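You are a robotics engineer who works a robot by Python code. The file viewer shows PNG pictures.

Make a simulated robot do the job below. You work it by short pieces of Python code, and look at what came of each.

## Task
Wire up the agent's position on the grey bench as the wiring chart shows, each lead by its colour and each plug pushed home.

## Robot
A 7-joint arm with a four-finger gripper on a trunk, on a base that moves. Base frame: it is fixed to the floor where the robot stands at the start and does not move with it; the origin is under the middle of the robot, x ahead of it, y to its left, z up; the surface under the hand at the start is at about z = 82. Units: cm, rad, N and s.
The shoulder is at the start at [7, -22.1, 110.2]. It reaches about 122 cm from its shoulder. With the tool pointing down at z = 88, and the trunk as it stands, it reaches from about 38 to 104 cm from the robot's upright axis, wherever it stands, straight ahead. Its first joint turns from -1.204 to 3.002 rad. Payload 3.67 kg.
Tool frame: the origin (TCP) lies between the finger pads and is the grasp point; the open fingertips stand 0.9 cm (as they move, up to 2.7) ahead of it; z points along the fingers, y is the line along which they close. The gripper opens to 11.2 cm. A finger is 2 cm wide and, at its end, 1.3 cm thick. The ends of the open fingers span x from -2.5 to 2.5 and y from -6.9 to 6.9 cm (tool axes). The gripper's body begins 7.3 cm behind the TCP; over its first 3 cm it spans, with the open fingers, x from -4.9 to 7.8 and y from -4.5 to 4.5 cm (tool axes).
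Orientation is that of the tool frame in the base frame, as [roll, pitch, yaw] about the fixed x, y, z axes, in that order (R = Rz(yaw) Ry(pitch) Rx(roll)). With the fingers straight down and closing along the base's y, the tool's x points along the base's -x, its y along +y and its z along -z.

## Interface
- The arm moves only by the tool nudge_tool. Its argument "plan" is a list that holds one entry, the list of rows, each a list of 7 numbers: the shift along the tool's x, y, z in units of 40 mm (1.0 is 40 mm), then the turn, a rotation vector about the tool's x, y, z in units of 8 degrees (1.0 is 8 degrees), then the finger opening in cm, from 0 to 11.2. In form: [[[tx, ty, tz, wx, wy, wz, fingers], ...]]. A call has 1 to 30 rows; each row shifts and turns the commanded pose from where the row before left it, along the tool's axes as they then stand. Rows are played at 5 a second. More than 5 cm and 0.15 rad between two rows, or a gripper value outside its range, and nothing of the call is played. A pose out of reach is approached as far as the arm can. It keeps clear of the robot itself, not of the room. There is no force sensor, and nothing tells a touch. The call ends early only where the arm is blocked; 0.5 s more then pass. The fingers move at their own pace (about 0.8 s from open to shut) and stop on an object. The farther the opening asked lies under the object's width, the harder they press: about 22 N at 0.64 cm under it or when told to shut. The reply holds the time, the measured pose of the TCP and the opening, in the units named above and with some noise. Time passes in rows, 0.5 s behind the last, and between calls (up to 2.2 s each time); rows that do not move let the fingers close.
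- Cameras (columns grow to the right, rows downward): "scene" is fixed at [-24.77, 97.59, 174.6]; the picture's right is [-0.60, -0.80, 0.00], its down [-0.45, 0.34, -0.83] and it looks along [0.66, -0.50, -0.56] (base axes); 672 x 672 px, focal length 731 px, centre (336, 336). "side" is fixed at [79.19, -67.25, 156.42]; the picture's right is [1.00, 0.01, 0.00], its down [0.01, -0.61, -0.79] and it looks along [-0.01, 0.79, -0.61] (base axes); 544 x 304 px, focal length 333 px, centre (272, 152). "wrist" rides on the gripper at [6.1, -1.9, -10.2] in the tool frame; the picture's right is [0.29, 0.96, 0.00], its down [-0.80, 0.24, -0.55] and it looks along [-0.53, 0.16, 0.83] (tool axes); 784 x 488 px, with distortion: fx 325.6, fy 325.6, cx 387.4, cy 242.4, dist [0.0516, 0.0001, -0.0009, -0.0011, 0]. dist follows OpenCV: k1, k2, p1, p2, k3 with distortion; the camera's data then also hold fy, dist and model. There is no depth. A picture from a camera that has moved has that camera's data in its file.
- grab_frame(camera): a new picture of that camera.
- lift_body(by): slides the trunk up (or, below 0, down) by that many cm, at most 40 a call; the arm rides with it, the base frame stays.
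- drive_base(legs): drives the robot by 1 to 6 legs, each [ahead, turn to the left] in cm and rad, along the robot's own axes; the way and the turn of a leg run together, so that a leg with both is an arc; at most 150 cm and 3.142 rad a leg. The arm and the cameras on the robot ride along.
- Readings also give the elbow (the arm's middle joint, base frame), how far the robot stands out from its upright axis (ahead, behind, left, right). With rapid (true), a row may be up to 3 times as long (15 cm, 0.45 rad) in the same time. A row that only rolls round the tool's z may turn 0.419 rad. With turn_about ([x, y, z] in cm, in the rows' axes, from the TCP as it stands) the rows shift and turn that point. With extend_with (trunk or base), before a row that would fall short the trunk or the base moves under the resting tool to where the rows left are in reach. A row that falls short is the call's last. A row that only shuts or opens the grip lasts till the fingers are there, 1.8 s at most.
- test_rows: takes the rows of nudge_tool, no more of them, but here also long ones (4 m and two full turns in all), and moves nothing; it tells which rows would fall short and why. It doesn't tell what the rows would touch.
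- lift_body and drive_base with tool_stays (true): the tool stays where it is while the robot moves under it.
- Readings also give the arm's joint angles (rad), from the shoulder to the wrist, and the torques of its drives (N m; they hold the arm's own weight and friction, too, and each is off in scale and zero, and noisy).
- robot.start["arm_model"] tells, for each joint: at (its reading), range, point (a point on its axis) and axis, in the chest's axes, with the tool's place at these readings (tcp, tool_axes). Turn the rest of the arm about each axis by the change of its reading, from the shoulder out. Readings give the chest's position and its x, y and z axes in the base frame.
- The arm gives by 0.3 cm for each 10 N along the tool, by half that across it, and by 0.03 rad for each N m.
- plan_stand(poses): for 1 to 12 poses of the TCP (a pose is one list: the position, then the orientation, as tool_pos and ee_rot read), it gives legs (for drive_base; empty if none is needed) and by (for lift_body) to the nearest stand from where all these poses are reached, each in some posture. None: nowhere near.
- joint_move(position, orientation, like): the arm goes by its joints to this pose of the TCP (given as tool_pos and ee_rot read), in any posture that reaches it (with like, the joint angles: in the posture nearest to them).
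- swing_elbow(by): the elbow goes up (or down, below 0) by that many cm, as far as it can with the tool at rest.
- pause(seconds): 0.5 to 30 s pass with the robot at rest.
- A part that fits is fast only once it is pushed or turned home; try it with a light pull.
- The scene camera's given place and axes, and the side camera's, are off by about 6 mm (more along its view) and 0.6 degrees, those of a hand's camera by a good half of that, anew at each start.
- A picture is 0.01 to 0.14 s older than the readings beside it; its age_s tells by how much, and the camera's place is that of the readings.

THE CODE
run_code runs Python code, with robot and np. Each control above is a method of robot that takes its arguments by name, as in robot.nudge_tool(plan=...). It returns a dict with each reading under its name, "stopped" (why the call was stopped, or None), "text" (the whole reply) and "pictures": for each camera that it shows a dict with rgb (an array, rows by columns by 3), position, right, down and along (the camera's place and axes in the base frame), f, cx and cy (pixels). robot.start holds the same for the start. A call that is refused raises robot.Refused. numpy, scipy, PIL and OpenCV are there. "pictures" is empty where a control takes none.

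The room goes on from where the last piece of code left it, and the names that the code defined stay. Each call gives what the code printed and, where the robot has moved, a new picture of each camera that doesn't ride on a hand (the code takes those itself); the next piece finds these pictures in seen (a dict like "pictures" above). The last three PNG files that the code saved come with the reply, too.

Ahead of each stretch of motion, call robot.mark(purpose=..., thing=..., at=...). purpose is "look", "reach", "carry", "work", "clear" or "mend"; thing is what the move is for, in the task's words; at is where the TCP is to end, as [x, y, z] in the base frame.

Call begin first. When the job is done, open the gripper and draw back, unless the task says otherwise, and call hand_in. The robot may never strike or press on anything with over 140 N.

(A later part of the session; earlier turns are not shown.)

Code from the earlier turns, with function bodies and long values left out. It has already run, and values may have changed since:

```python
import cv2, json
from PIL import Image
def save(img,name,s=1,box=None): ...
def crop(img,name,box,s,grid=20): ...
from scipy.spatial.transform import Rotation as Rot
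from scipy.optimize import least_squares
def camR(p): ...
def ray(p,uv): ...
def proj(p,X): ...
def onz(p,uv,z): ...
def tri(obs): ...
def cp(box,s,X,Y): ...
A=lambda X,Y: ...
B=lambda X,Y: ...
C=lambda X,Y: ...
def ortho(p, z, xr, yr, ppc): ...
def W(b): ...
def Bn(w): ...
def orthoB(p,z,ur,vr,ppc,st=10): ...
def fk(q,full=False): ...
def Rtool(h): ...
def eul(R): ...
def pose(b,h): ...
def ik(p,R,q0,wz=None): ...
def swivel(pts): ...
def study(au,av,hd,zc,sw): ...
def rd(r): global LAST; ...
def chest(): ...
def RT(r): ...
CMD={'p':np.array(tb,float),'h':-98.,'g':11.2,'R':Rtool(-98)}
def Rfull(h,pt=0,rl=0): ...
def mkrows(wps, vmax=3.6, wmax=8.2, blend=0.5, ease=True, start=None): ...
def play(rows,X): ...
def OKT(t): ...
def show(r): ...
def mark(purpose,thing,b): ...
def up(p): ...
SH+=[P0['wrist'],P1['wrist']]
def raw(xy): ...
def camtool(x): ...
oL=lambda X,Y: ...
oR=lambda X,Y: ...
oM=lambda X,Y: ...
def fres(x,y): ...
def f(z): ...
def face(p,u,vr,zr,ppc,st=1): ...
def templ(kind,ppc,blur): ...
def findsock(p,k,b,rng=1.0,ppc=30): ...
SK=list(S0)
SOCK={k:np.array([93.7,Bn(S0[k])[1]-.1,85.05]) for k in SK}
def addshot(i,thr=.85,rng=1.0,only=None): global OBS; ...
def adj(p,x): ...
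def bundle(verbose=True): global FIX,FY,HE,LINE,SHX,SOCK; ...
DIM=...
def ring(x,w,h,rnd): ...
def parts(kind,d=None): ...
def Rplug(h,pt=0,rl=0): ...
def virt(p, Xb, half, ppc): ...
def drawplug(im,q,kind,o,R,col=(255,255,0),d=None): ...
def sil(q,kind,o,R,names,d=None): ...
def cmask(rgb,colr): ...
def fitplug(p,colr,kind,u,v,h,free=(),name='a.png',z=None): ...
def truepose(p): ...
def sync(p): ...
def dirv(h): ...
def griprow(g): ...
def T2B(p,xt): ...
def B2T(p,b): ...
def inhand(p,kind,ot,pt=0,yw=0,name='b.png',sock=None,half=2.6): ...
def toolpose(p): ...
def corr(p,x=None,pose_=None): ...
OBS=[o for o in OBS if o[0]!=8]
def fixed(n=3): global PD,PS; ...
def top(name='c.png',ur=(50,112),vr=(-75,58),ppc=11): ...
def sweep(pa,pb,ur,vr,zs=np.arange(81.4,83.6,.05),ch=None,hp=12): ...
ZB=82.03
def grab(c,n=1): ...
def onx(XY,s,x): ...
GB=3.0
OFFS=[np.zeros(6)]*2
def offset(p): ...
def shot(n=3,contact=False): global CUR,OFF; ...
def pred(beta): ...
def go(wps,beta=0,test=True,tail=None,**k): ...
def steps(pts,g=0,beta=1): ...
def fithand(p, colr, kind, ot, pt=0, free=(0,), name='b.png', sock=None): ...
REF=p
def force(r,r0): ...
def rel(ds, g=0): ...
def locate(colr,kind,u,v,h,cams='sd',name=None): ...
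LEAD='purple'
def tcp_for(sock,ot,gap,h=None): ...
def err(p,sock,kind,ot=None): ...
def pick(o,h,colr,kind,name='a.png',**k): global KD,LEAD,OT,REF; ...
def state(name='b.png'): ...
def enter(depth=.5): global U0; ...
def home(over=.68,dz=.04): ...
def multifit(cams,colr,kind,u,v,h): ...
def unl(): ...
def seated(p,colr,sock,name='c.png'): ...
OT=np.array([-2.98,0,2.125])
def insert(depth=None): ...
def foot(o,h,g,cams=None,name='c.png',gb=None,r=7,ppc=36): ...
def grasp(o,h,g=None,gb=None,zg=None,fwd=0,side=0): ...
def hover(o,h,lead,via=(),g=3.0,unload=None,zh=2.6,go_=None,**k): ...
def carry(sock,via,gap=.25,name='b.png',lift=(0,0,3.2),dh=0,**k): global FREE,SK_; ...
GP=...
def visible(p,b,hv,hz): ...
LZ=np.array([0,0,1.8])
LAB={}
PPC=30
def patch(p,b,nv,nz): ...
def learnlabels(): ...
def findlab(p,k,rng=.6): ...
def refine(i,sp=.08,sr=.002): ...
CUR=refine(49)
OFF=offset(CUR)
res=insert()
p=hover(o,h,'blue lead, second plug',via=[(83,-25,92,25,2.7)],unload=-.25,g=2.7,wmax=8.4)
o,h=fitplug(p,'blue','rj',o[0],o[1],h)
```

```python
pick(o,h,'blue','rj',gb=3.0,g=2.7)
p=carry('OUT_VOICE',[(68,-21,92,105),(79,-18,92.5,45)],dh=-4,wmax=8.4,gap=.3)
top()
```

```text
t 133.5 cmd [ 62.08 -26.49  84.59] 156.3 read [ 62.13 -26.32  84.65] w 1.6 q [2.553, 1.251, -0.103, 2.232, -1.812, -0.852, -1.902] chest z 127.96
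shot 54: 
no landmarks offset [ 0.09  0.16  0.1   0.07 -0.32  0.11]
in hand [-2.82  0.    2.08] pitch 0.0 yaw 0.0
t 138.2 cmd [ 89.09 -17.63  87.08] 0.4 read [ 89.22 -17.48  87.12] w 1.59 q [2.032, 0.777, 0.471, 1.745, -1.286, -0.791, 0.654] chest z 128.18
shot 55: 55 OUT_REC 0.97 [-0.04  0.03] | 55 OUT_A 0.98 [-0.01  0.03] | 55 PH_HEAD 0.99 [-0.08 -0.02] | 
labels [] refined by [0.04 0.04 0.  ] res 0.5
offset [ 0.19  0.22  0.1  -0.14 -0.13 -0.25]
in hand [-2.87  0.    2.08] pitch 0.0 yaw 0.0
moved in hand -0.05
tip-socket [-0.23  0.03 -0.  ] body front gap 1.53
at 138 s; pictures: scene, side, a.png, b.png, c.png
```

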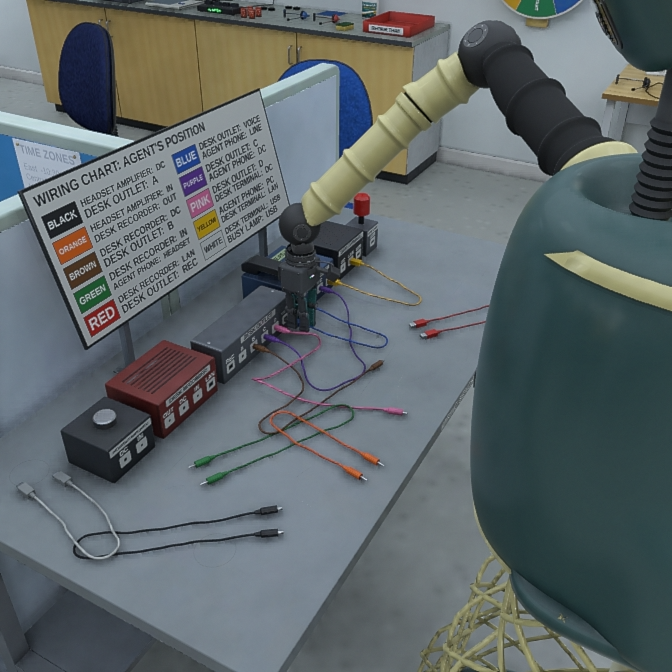

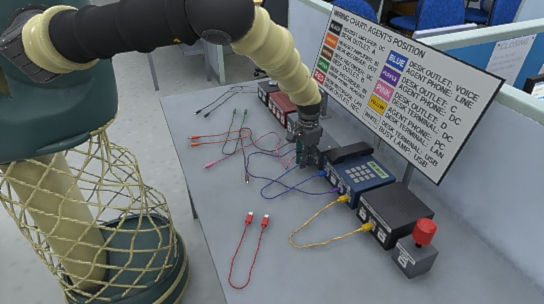

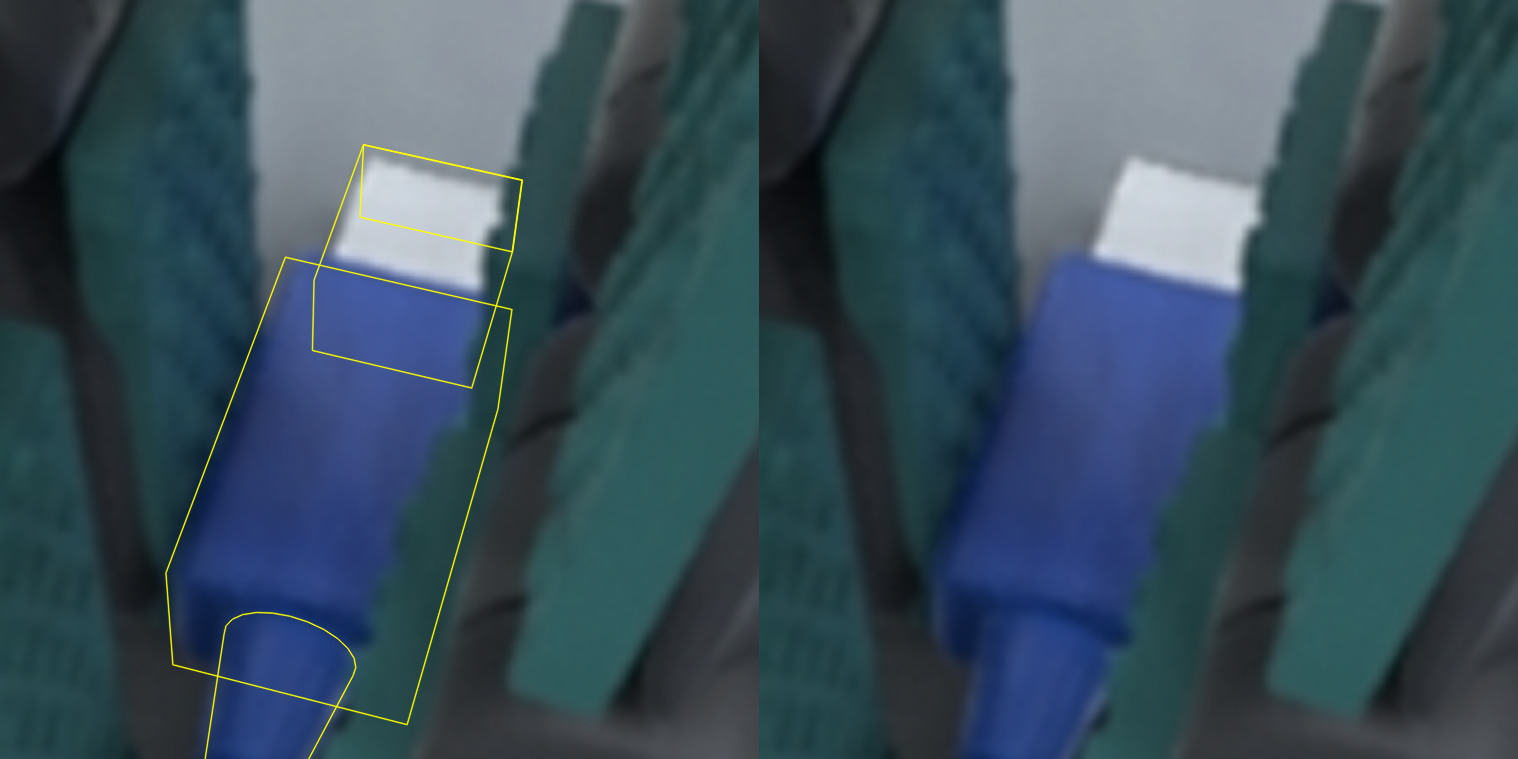

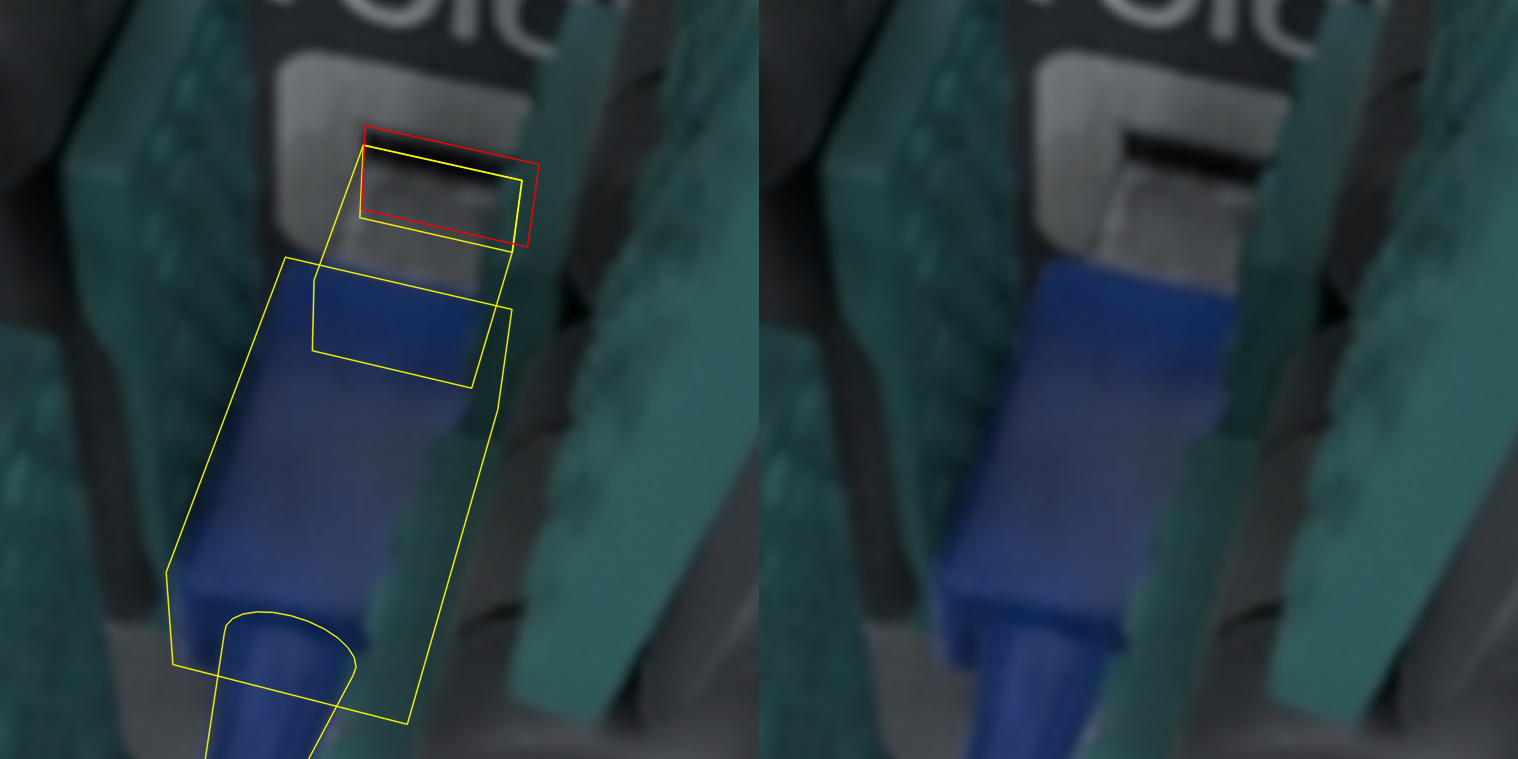

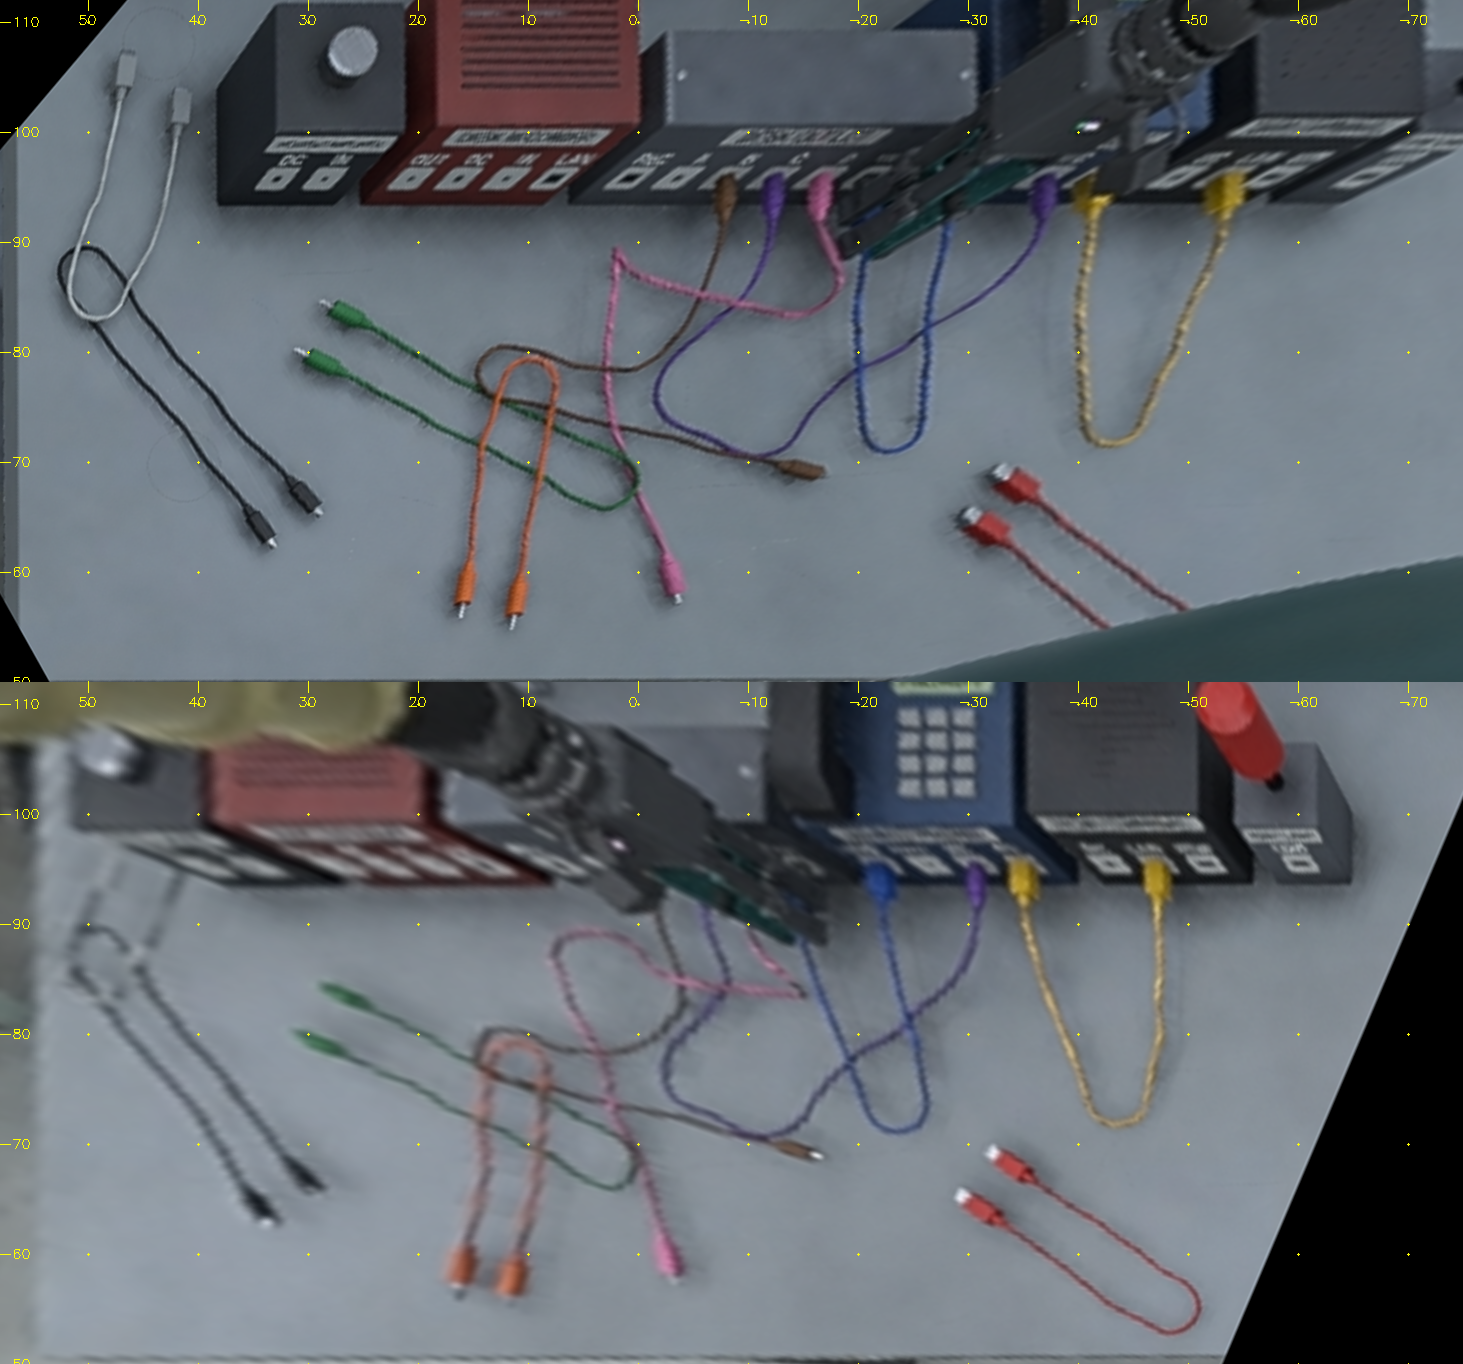

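```python
OT=np.array([-2.9,0,2.11])
res=insert()
```

```text
tip-socket [-0.15  0.03 -0.03] body front gap 1.45
t 139.4 cmd [ 89.83 -17.66  87.12] 0.4 read [ 89.82 -17.44  87.31] w 1.59 q [2.026, 0.771, 0.476, 1.73, -1.272, -0.796, 0.639] chest z 128.18
shot 56: 56 OUT_REC 0.97 [-0.04 -0.02] | 56 OUT_A 0.98 [-0.02 -0.02] | 56 PH_HEAD 0.99 [-0.03 -0.03] | 
labels ['PH_LINE'] refined by [ 0.03 -0.    0.01] res 0.6
offset [ 0.06  0.18  0.18 -0.15 -0.04 -0.27]
in hand [-2.89  0.    2.11] pitch 0.0 yaw 0.0
   => gap 0.85  side -0.05  up 0.08  slip 0.01  w 1.59 F [ 4.2 -1.6  0.5]
t 140.5 cmd [ 91.21 -17.66  87.16] 0.4 read [ 90.59 -17.54  87.29] w 1.59 q [2.011, 0.759, 0.489, 1.696, -1.237, -0.815, 0.611] chest z 128.2
shot 57: 57 OUT_REC 0.96 [ 0.15 -0.17] | 57 OUT_A 0.98 [ 0.15 -0.15] | 57 PH_HEAD 0.99 [ 0.02 -0.08] | 
labels ['PH_LINE'] refined by [0.01 0.   0.07] res 0.8
offset [-0.64  0.19  0.2  -0.21  0.94 -0.26]
in hand [-2.89  0.    2.11] pitch 0.0 yaw 0.0
   => gap 0.20  side -0.04  up 0.08  slip 0.01  w 1.59 F [28.8 -2.  -4.7]
at 141 s; pictures: scene, side, a.png, b.png
```

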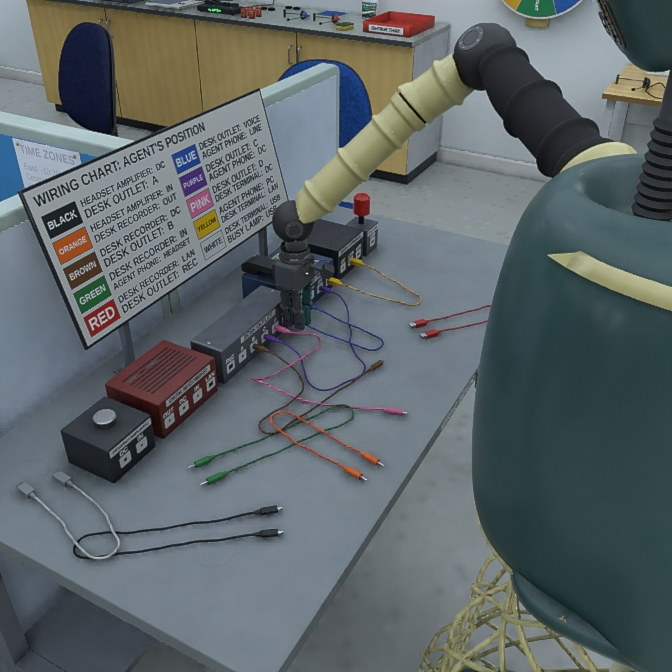

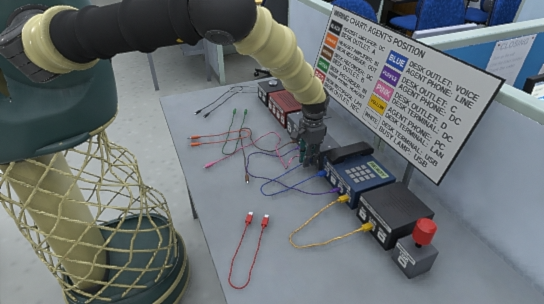

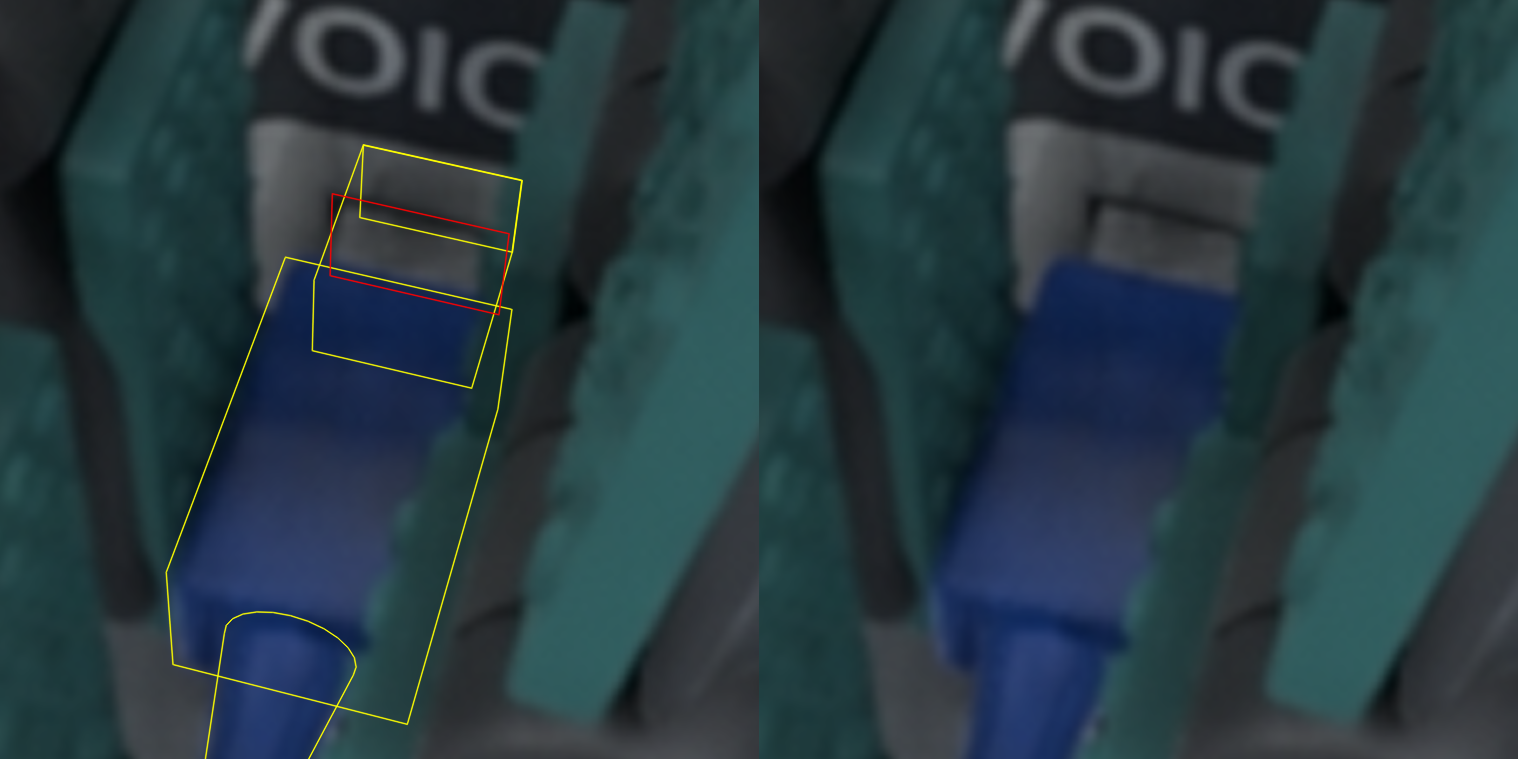

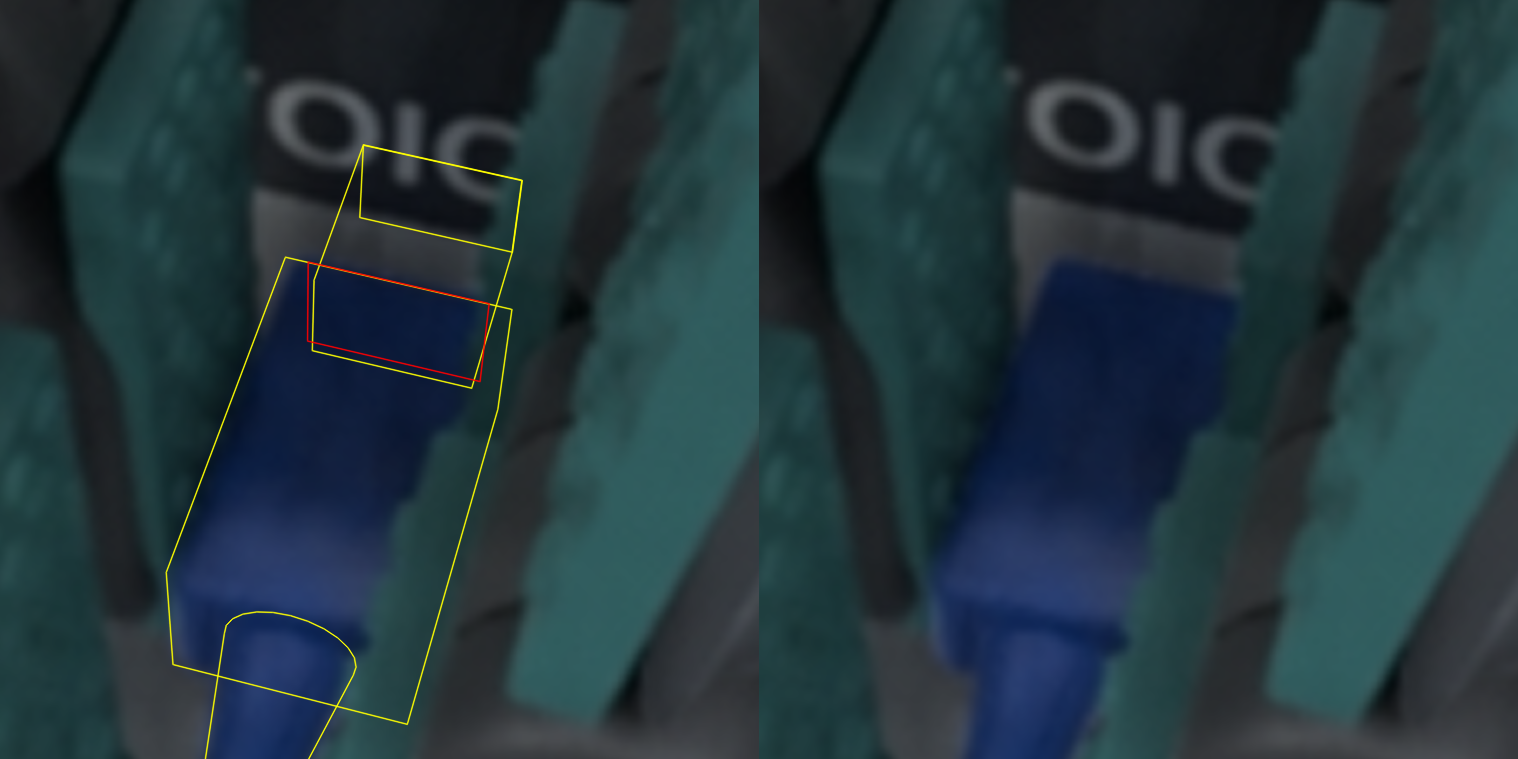

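```python
def pick(o,h,colr,kind,name='a.png',**k):
    global OT,LEAD,KD,REF
    LEAD=colr;KD=kind;p=grasp(o,h,**k);w=LAST['gripper_width'];zt=truepose(p)[0][2]
    if zt<84.85: zt=.5*zt+.5*84.76
    OT=np.array([-GB,0,zt-ZB-DIM[kind]['h']/2]);OT=fithand(p,colr,kind,OT,name=name);OT[0]-=.05;REF=p
    assert abs(w-DIM[kind]['w'])<.25,('width',w)
    return p
o,h=locate('pink','dc',58.3,-3.2,195)
p=hover(o,h,'pink lead, second plug',via=[(83,-14,93,25,2.7)],unload=unl(),g=3.0,wmax=8.4)
o,h=fitplug(p,'pink','dc',o[0],o[1],h,name=None)
pick(o,h,'pink','dc')
mark('carry','pink plug to desk terminal DC',tcp_for('T_DC',OT,0))
c=CMD['p']
go([(c[0],c[1]-.7,88,CMD['h']-6,0),(65,-12,95,150,0),(74,-27,97,85,0)],wmax=8.4,vmax=3)
top();save(up(shot()),'b.png',1.3)
```

```text
pink front [58.03 -3.2  82.63] h 196.8 fill 0.97 {}
pink front [58.28 -3.39 82.63] h 195.2 fill 0.87 {}
t 141.6 cmd [ 90.47 -17.66  87.16] 0.4 read [ 90.66 -17.6   87.15] w 2.72 q [2.018, 0.766, 0.487, 1.709, -1.262, -0.806, 0.628] chest z 128.07
t 147.3 cmd [60.9  -2.69 87.18] 196.1 read [60.99 -2.55 87.37] w 2.93 q [2.117, 0.709, 0.356, 2.44, -1.974, -0.74, -1.778] chest z 128.11
shot 58: 
no landmarks offset [ 0.12  0.11  0.08 -0.09 -0.32 -0.24]
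pink front [58.2  -3.24 82.63] h 195.7 fill 0.99 {}
t 148.8 cmd [60.95 -2.58 84.6 ] 195.7 read [61.04 -2.46 84.9 ] w 1.23 q [2.049, 0.703, 0.367, 2.412, -2.046, -0.735, -1.721] chest z 128.07
shot 59: 
no landmarks offset [ 0.17  0.06  0.25 -0.35  0.13 -0.1 ]
in hand [-3.13  0.    2.17] pitch 0.0 yaw 0.0
t 152.2 cmd [ 73.83 -27.19  96.89] 85.1 read [ 74.11 -27.05  97.06] w 1.26 q [2.576, 1.091, 0.108, 2.073, -1.421, -0.951, -0.873] chest z 128.21
shot 60: 60 PH_HEAD 0.98 [-0.01  0.06] | 
labels ['OUT_C', 'OUT_D', 'OUT_VOICE', 'PH_LINE'] refined by [ 0.01 -0.02 -0.01] res 0.4
offset [ 0.32  0.08  0.17  0.1   0.19 -0.05]
at 152 s; pictures: scene, side, a.png, c.png, b.png
```

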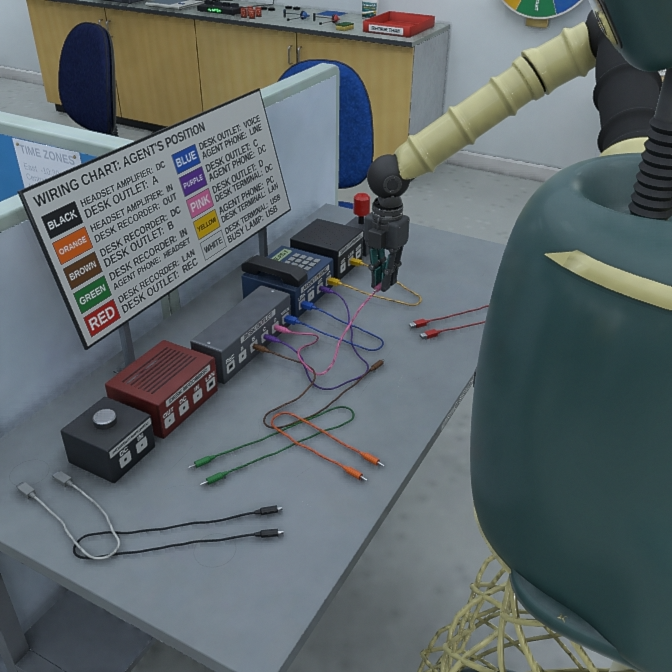

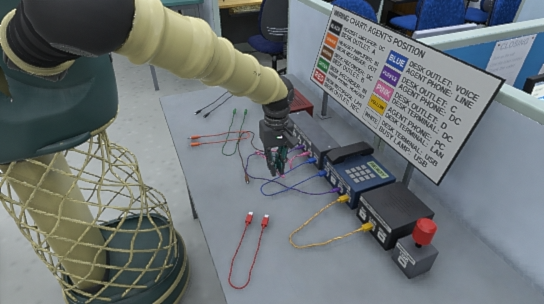

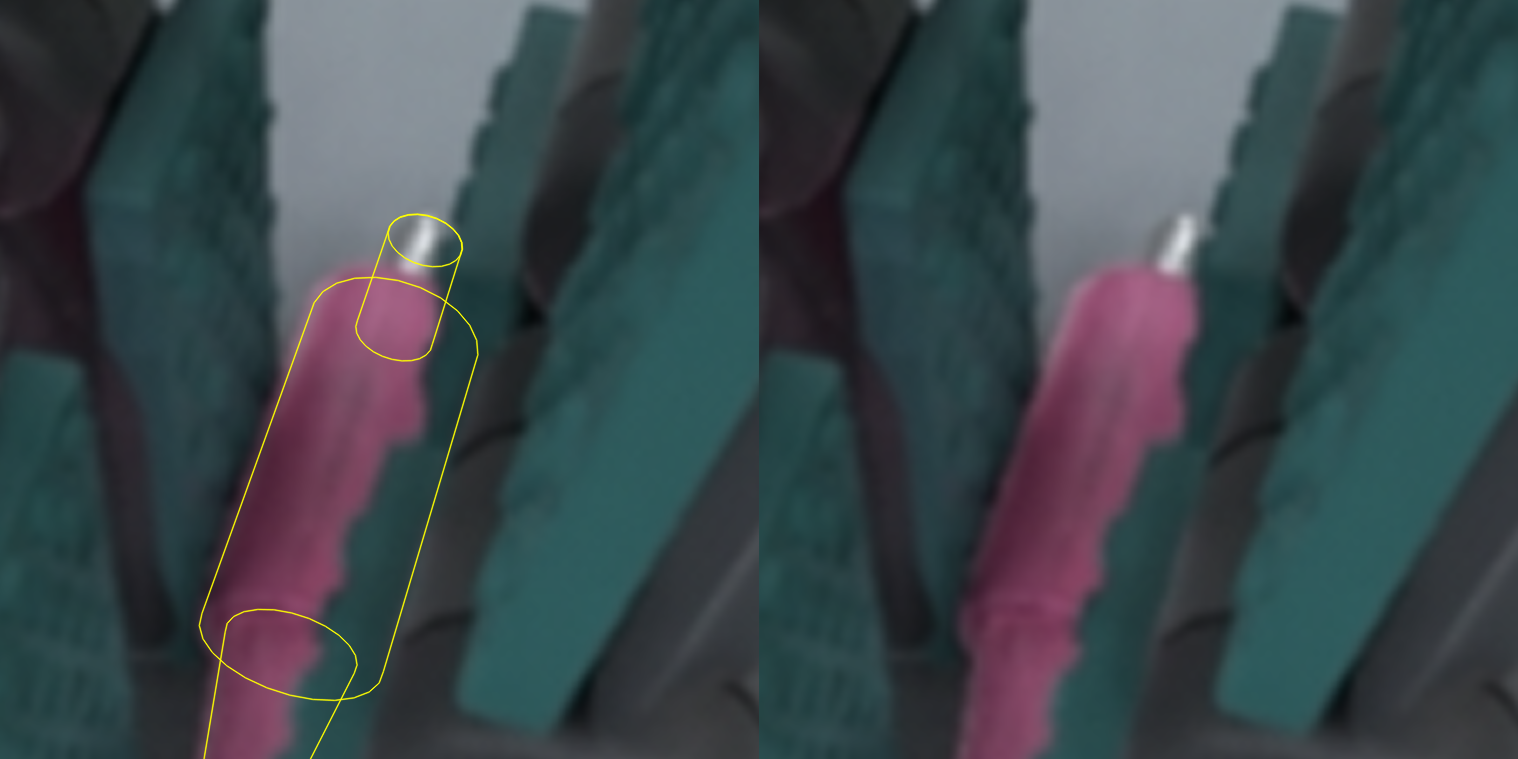

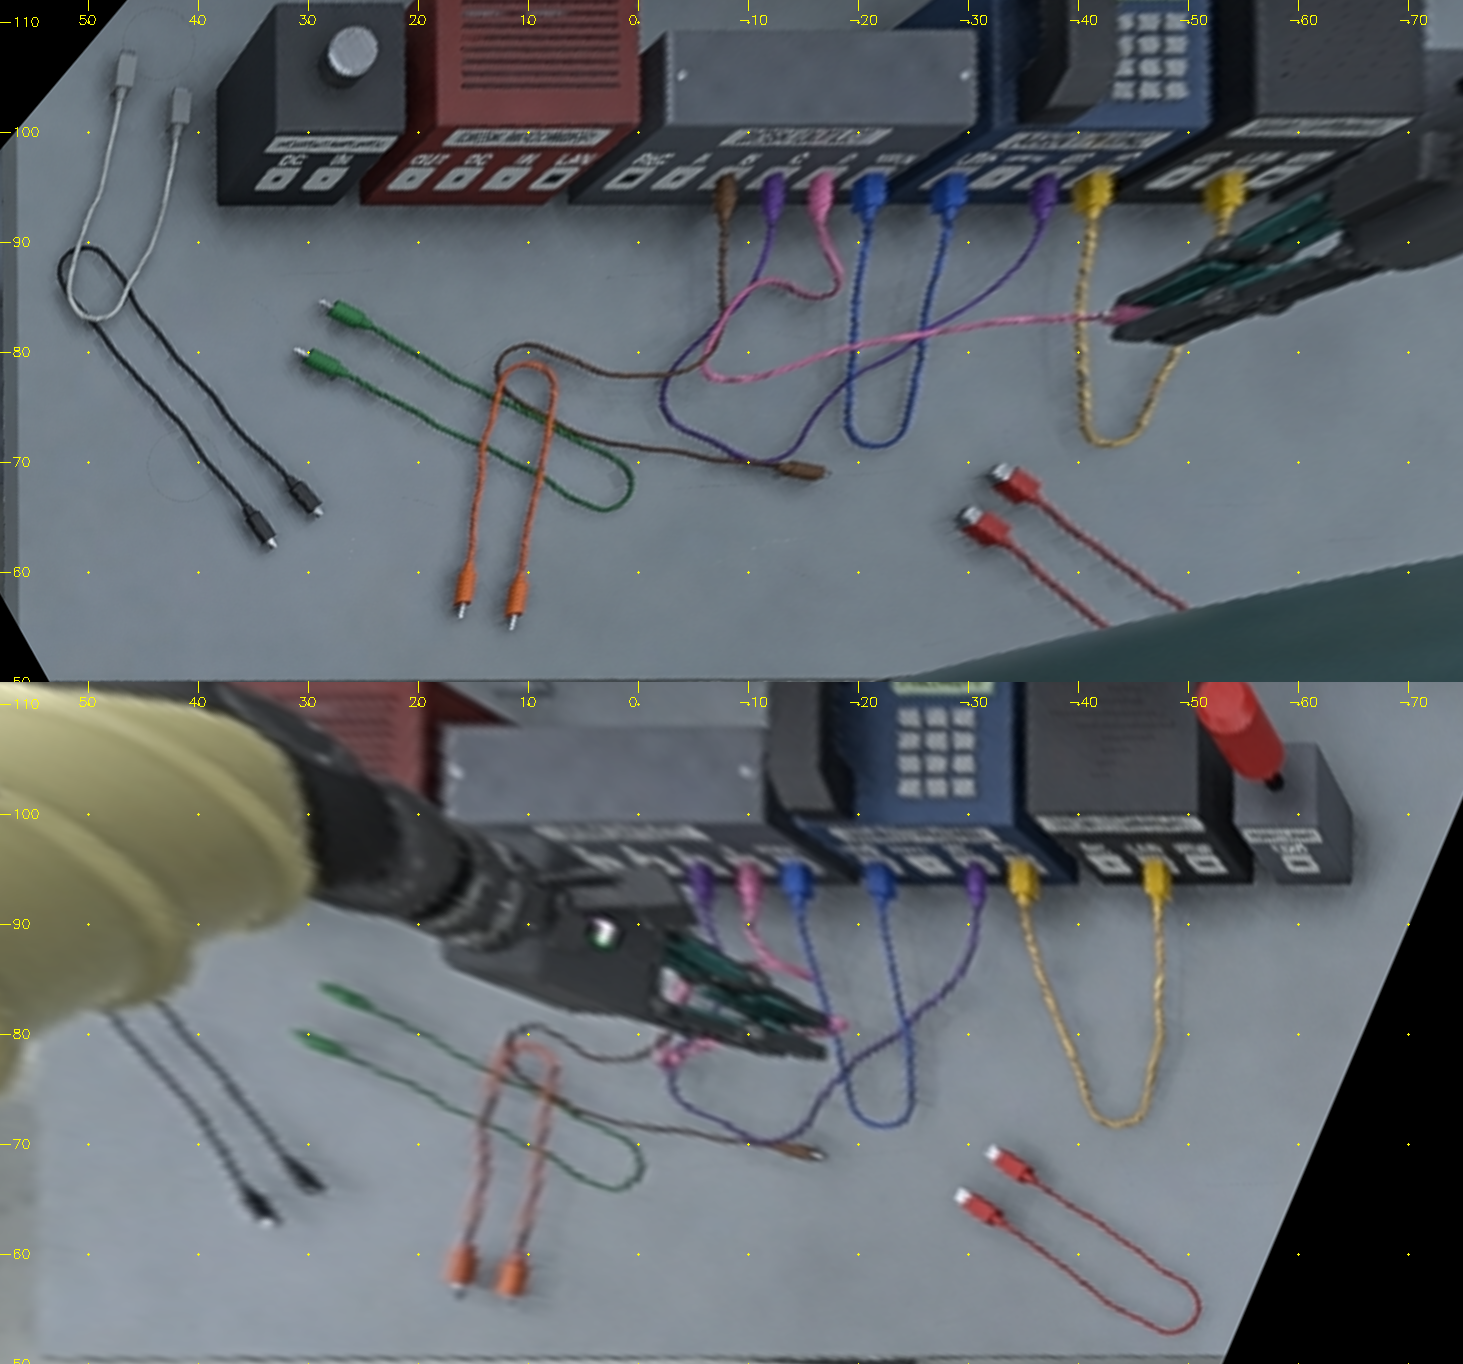

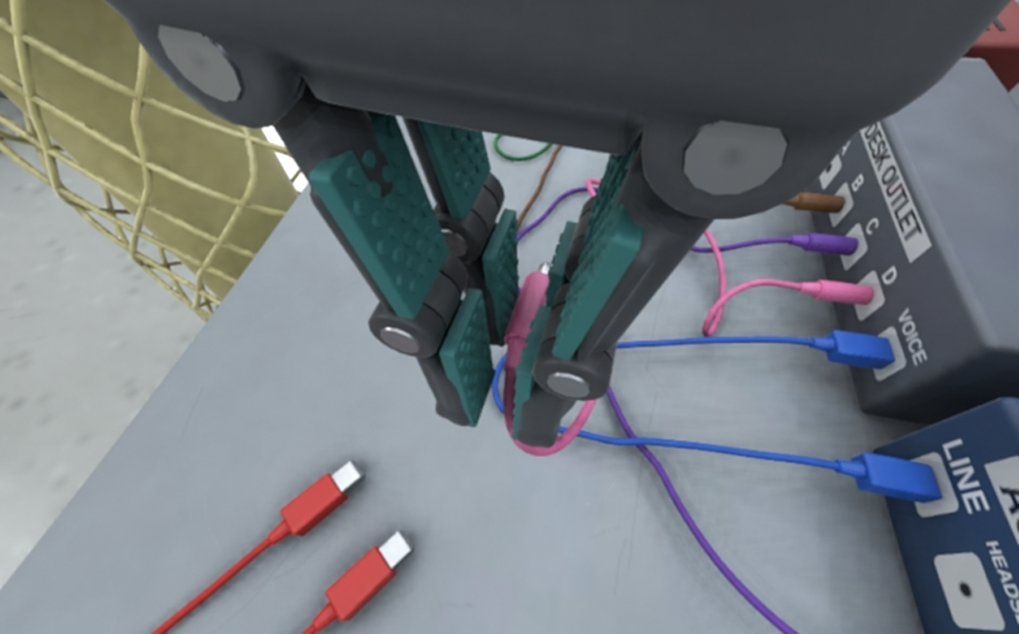

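```python
p=carry('T_DC',[(82,-41,92,20)],lift=(2,-4,-.5),dh=-22,wmax=8.0,vmax=3,gap=.3)
top()
```

```text
t 155.3 cmd [ 89.11 -44.91  87.16] 0.3 read [ 89.19 -44.67  87.09] w 1.26 q [2.091, 0.951, 0.269, 1.412, -1.0, -0.831, 0.019] chest z 128.04
shot 61: 61 PH_HEAD 0.99 [0.   0.02] | 61 T_USB 0.99 [0.08 0.03] | 
labels ['PH_LINE', 'PH_HEAD'] refined by [ 0.01 -0.05  0.05] res 0.4
offset [ 0.16  0.17  0.02 -0.01 -0.08  0.11]
in hand [-3.18  0.    2.17] pitch 0.0 yaw 0.0
moved in hand 0.0
tip-socket [-0.33 -0.01 -0.1 ] body front gap 1.23
at 155 s; pictures: scene, side, b.png, c.png
```

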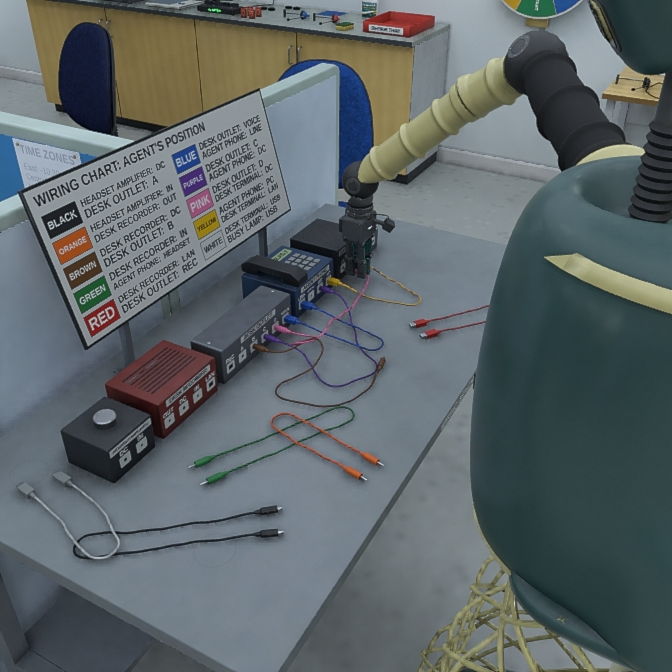

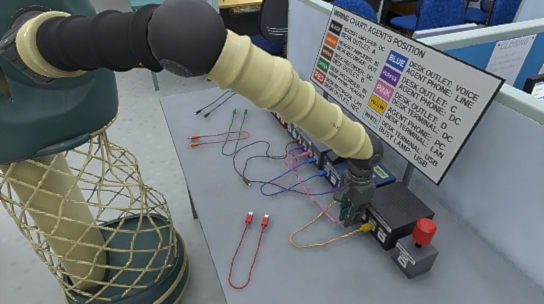

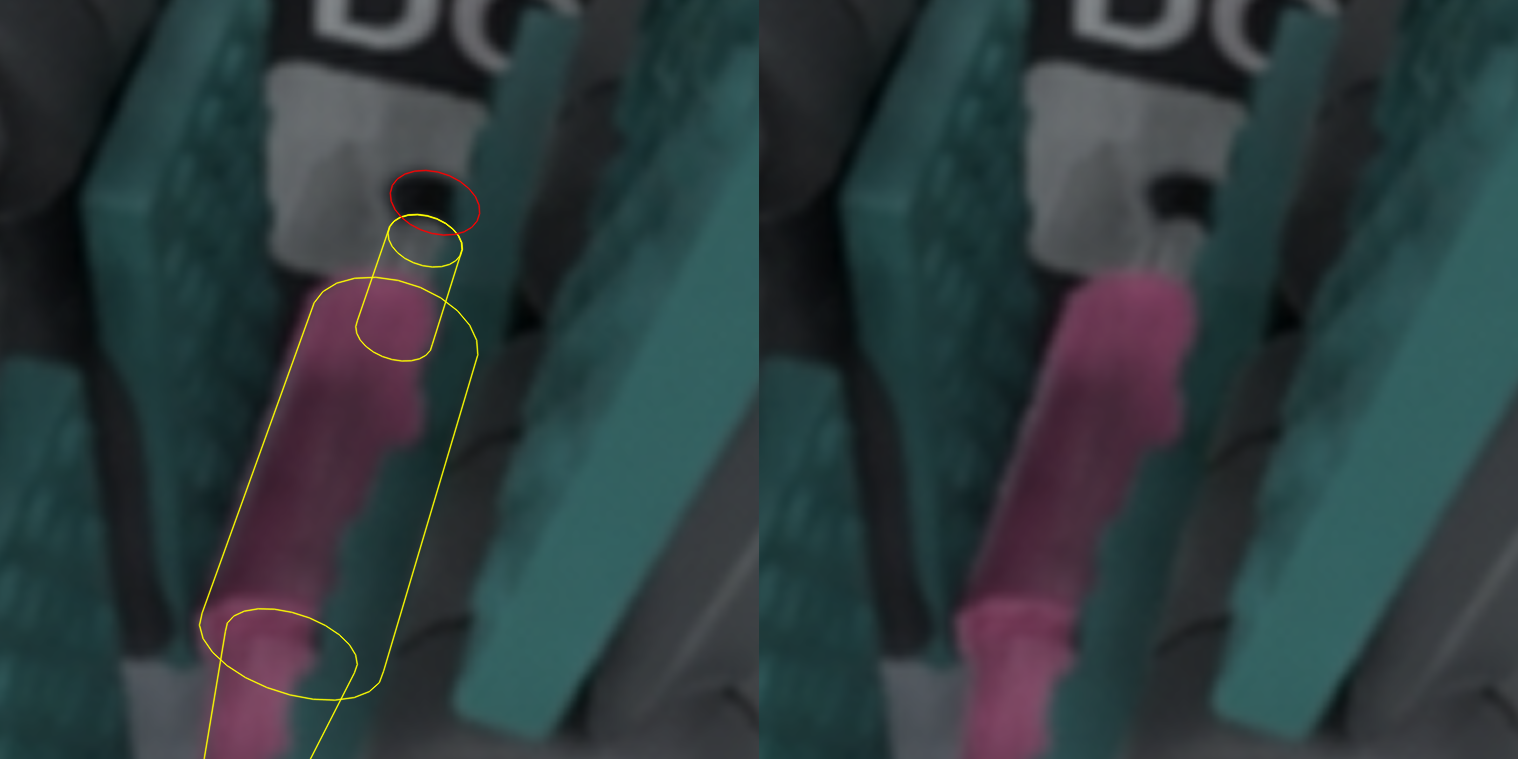

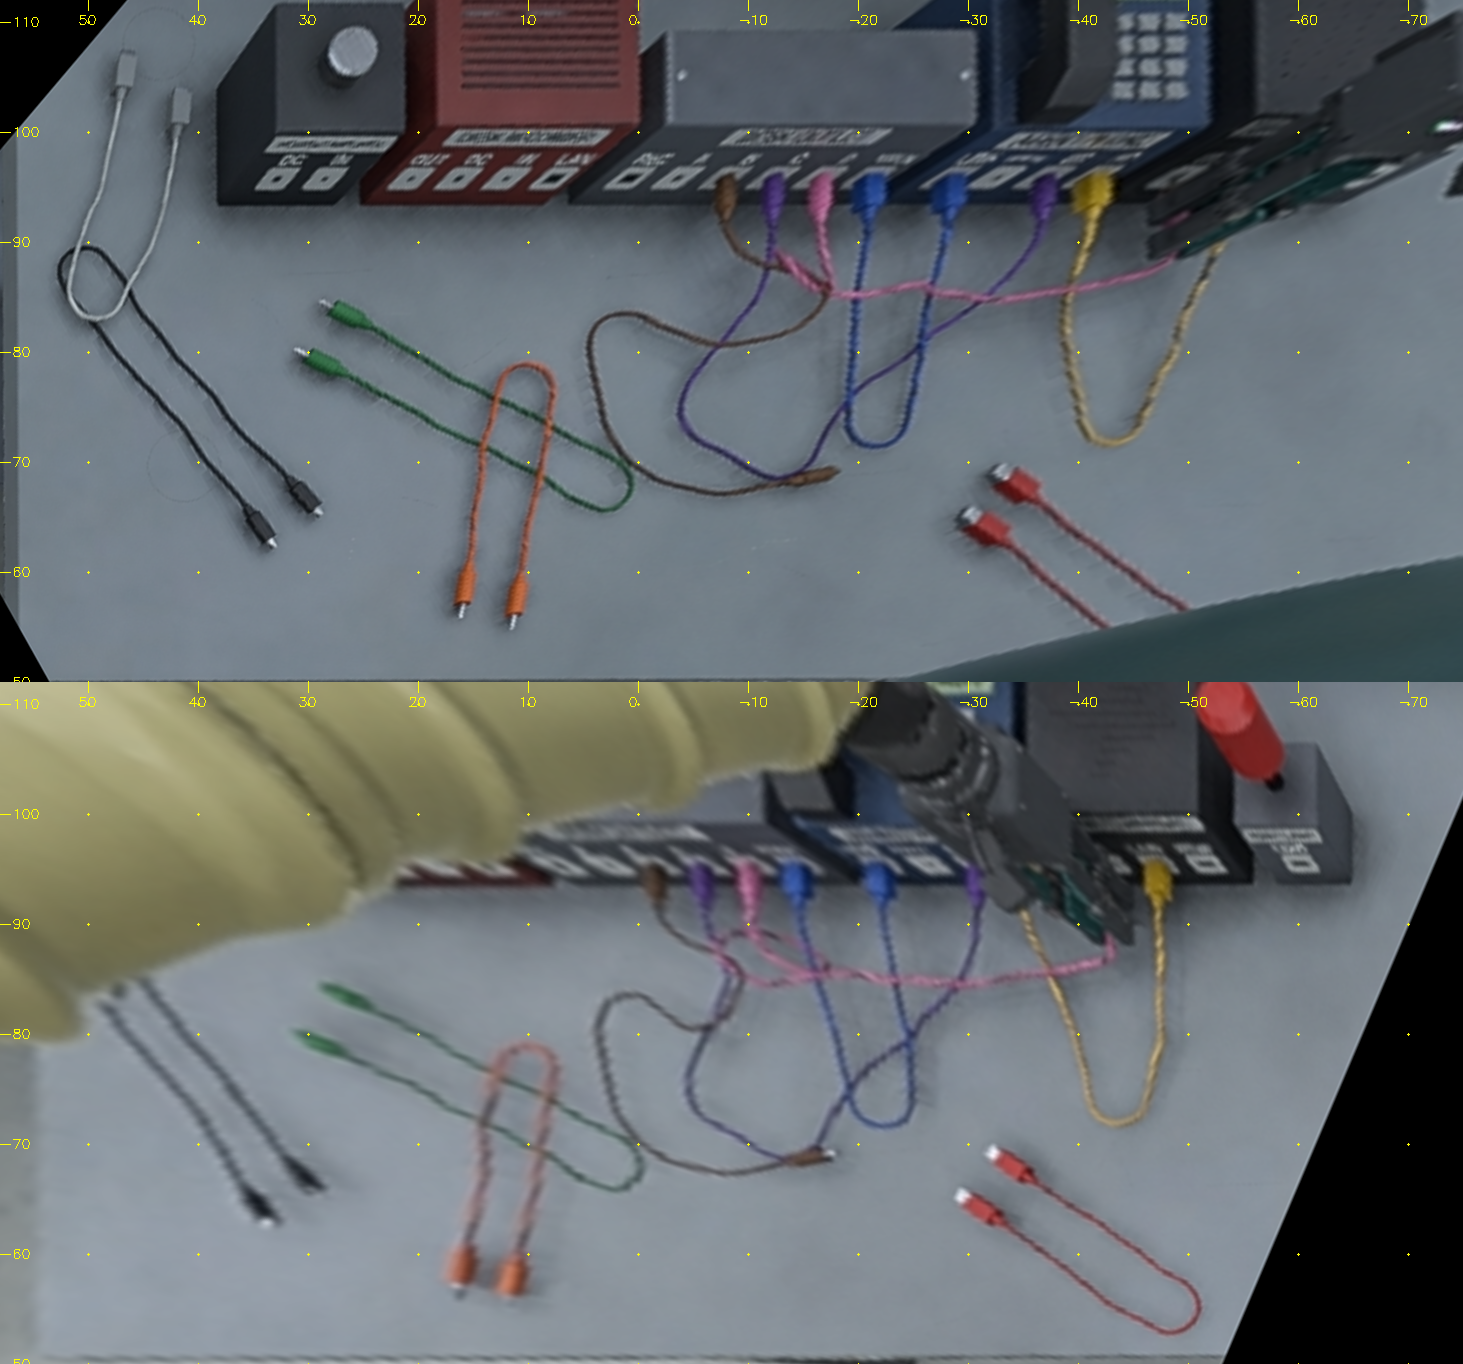

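```python
res=insert()
fixed();Image.fromarray(np.hstack([virt(PS,(84,-10,84),14,27)['rgb'],virt(PD,(84,-10,84),14,27)['rgb']])).save('c.png')
```

```text
tip-socket [-0.33 -0.01 -0.1 ] body front gap 1.23
t 156.6 cmd [ 89.94 -44.9   87.25] 0.3 read [ 89.74 -44.7   87.32] w 1.23 q [2.08, 0.939, 0.278, 1.395, -0.986, -0.841, 0.014] chest z 128.04
shot 62: 62 PH_HEAD 0.99 [ 0.06 -0.08] | 62 T_USB 0.99 [-0.07 -0.11] | 
labels ['PH_LINE', 'PH_HEAD', 'PH_DC'] refined by [0.08 0.   0.03] res 0.9
offset [-0.08  0.18  0.12 -0.16  0.27  0.07]
in hand [-3.17  0.    2.17] pitch 0.0 yaw 0.0
   => gap 0.67  side -0.01  up 0.08  slip 0.01  w 1.23 F [ 6.7  1.3 -0.9]
t 157.5 cmd [ 91.02 -44.9   87.29] 0.3 read [ 90.36 -44.83  87.32] w 1.23 q [2.061, 0.929, 0.29, 1.37, -0.969, -0.855, 0.0] chest z 127.92
shot 63: 63 PH_HEAD 0.99 [0.23 0.  ] | 63 T_USB 0.99 [0.07 0.  ] | 
labels ['PH_HEAD', 'PH_DC'] refined by [ 0.06 -0.03 -0.02] res 1.0
offset [-0.6   0.17  0.1  -0.03  0.73  0.05]
in hand [-3.14  0.    2.17] pitch 0.0 yaw 0.0
   => gap 0.15  side -0.01  up 0.07  slip 0.04  w 1.23 F [18.5 -0.5 -1.8]
at 158 s; pictures: scene, side, a.png, b.png, c.png
```

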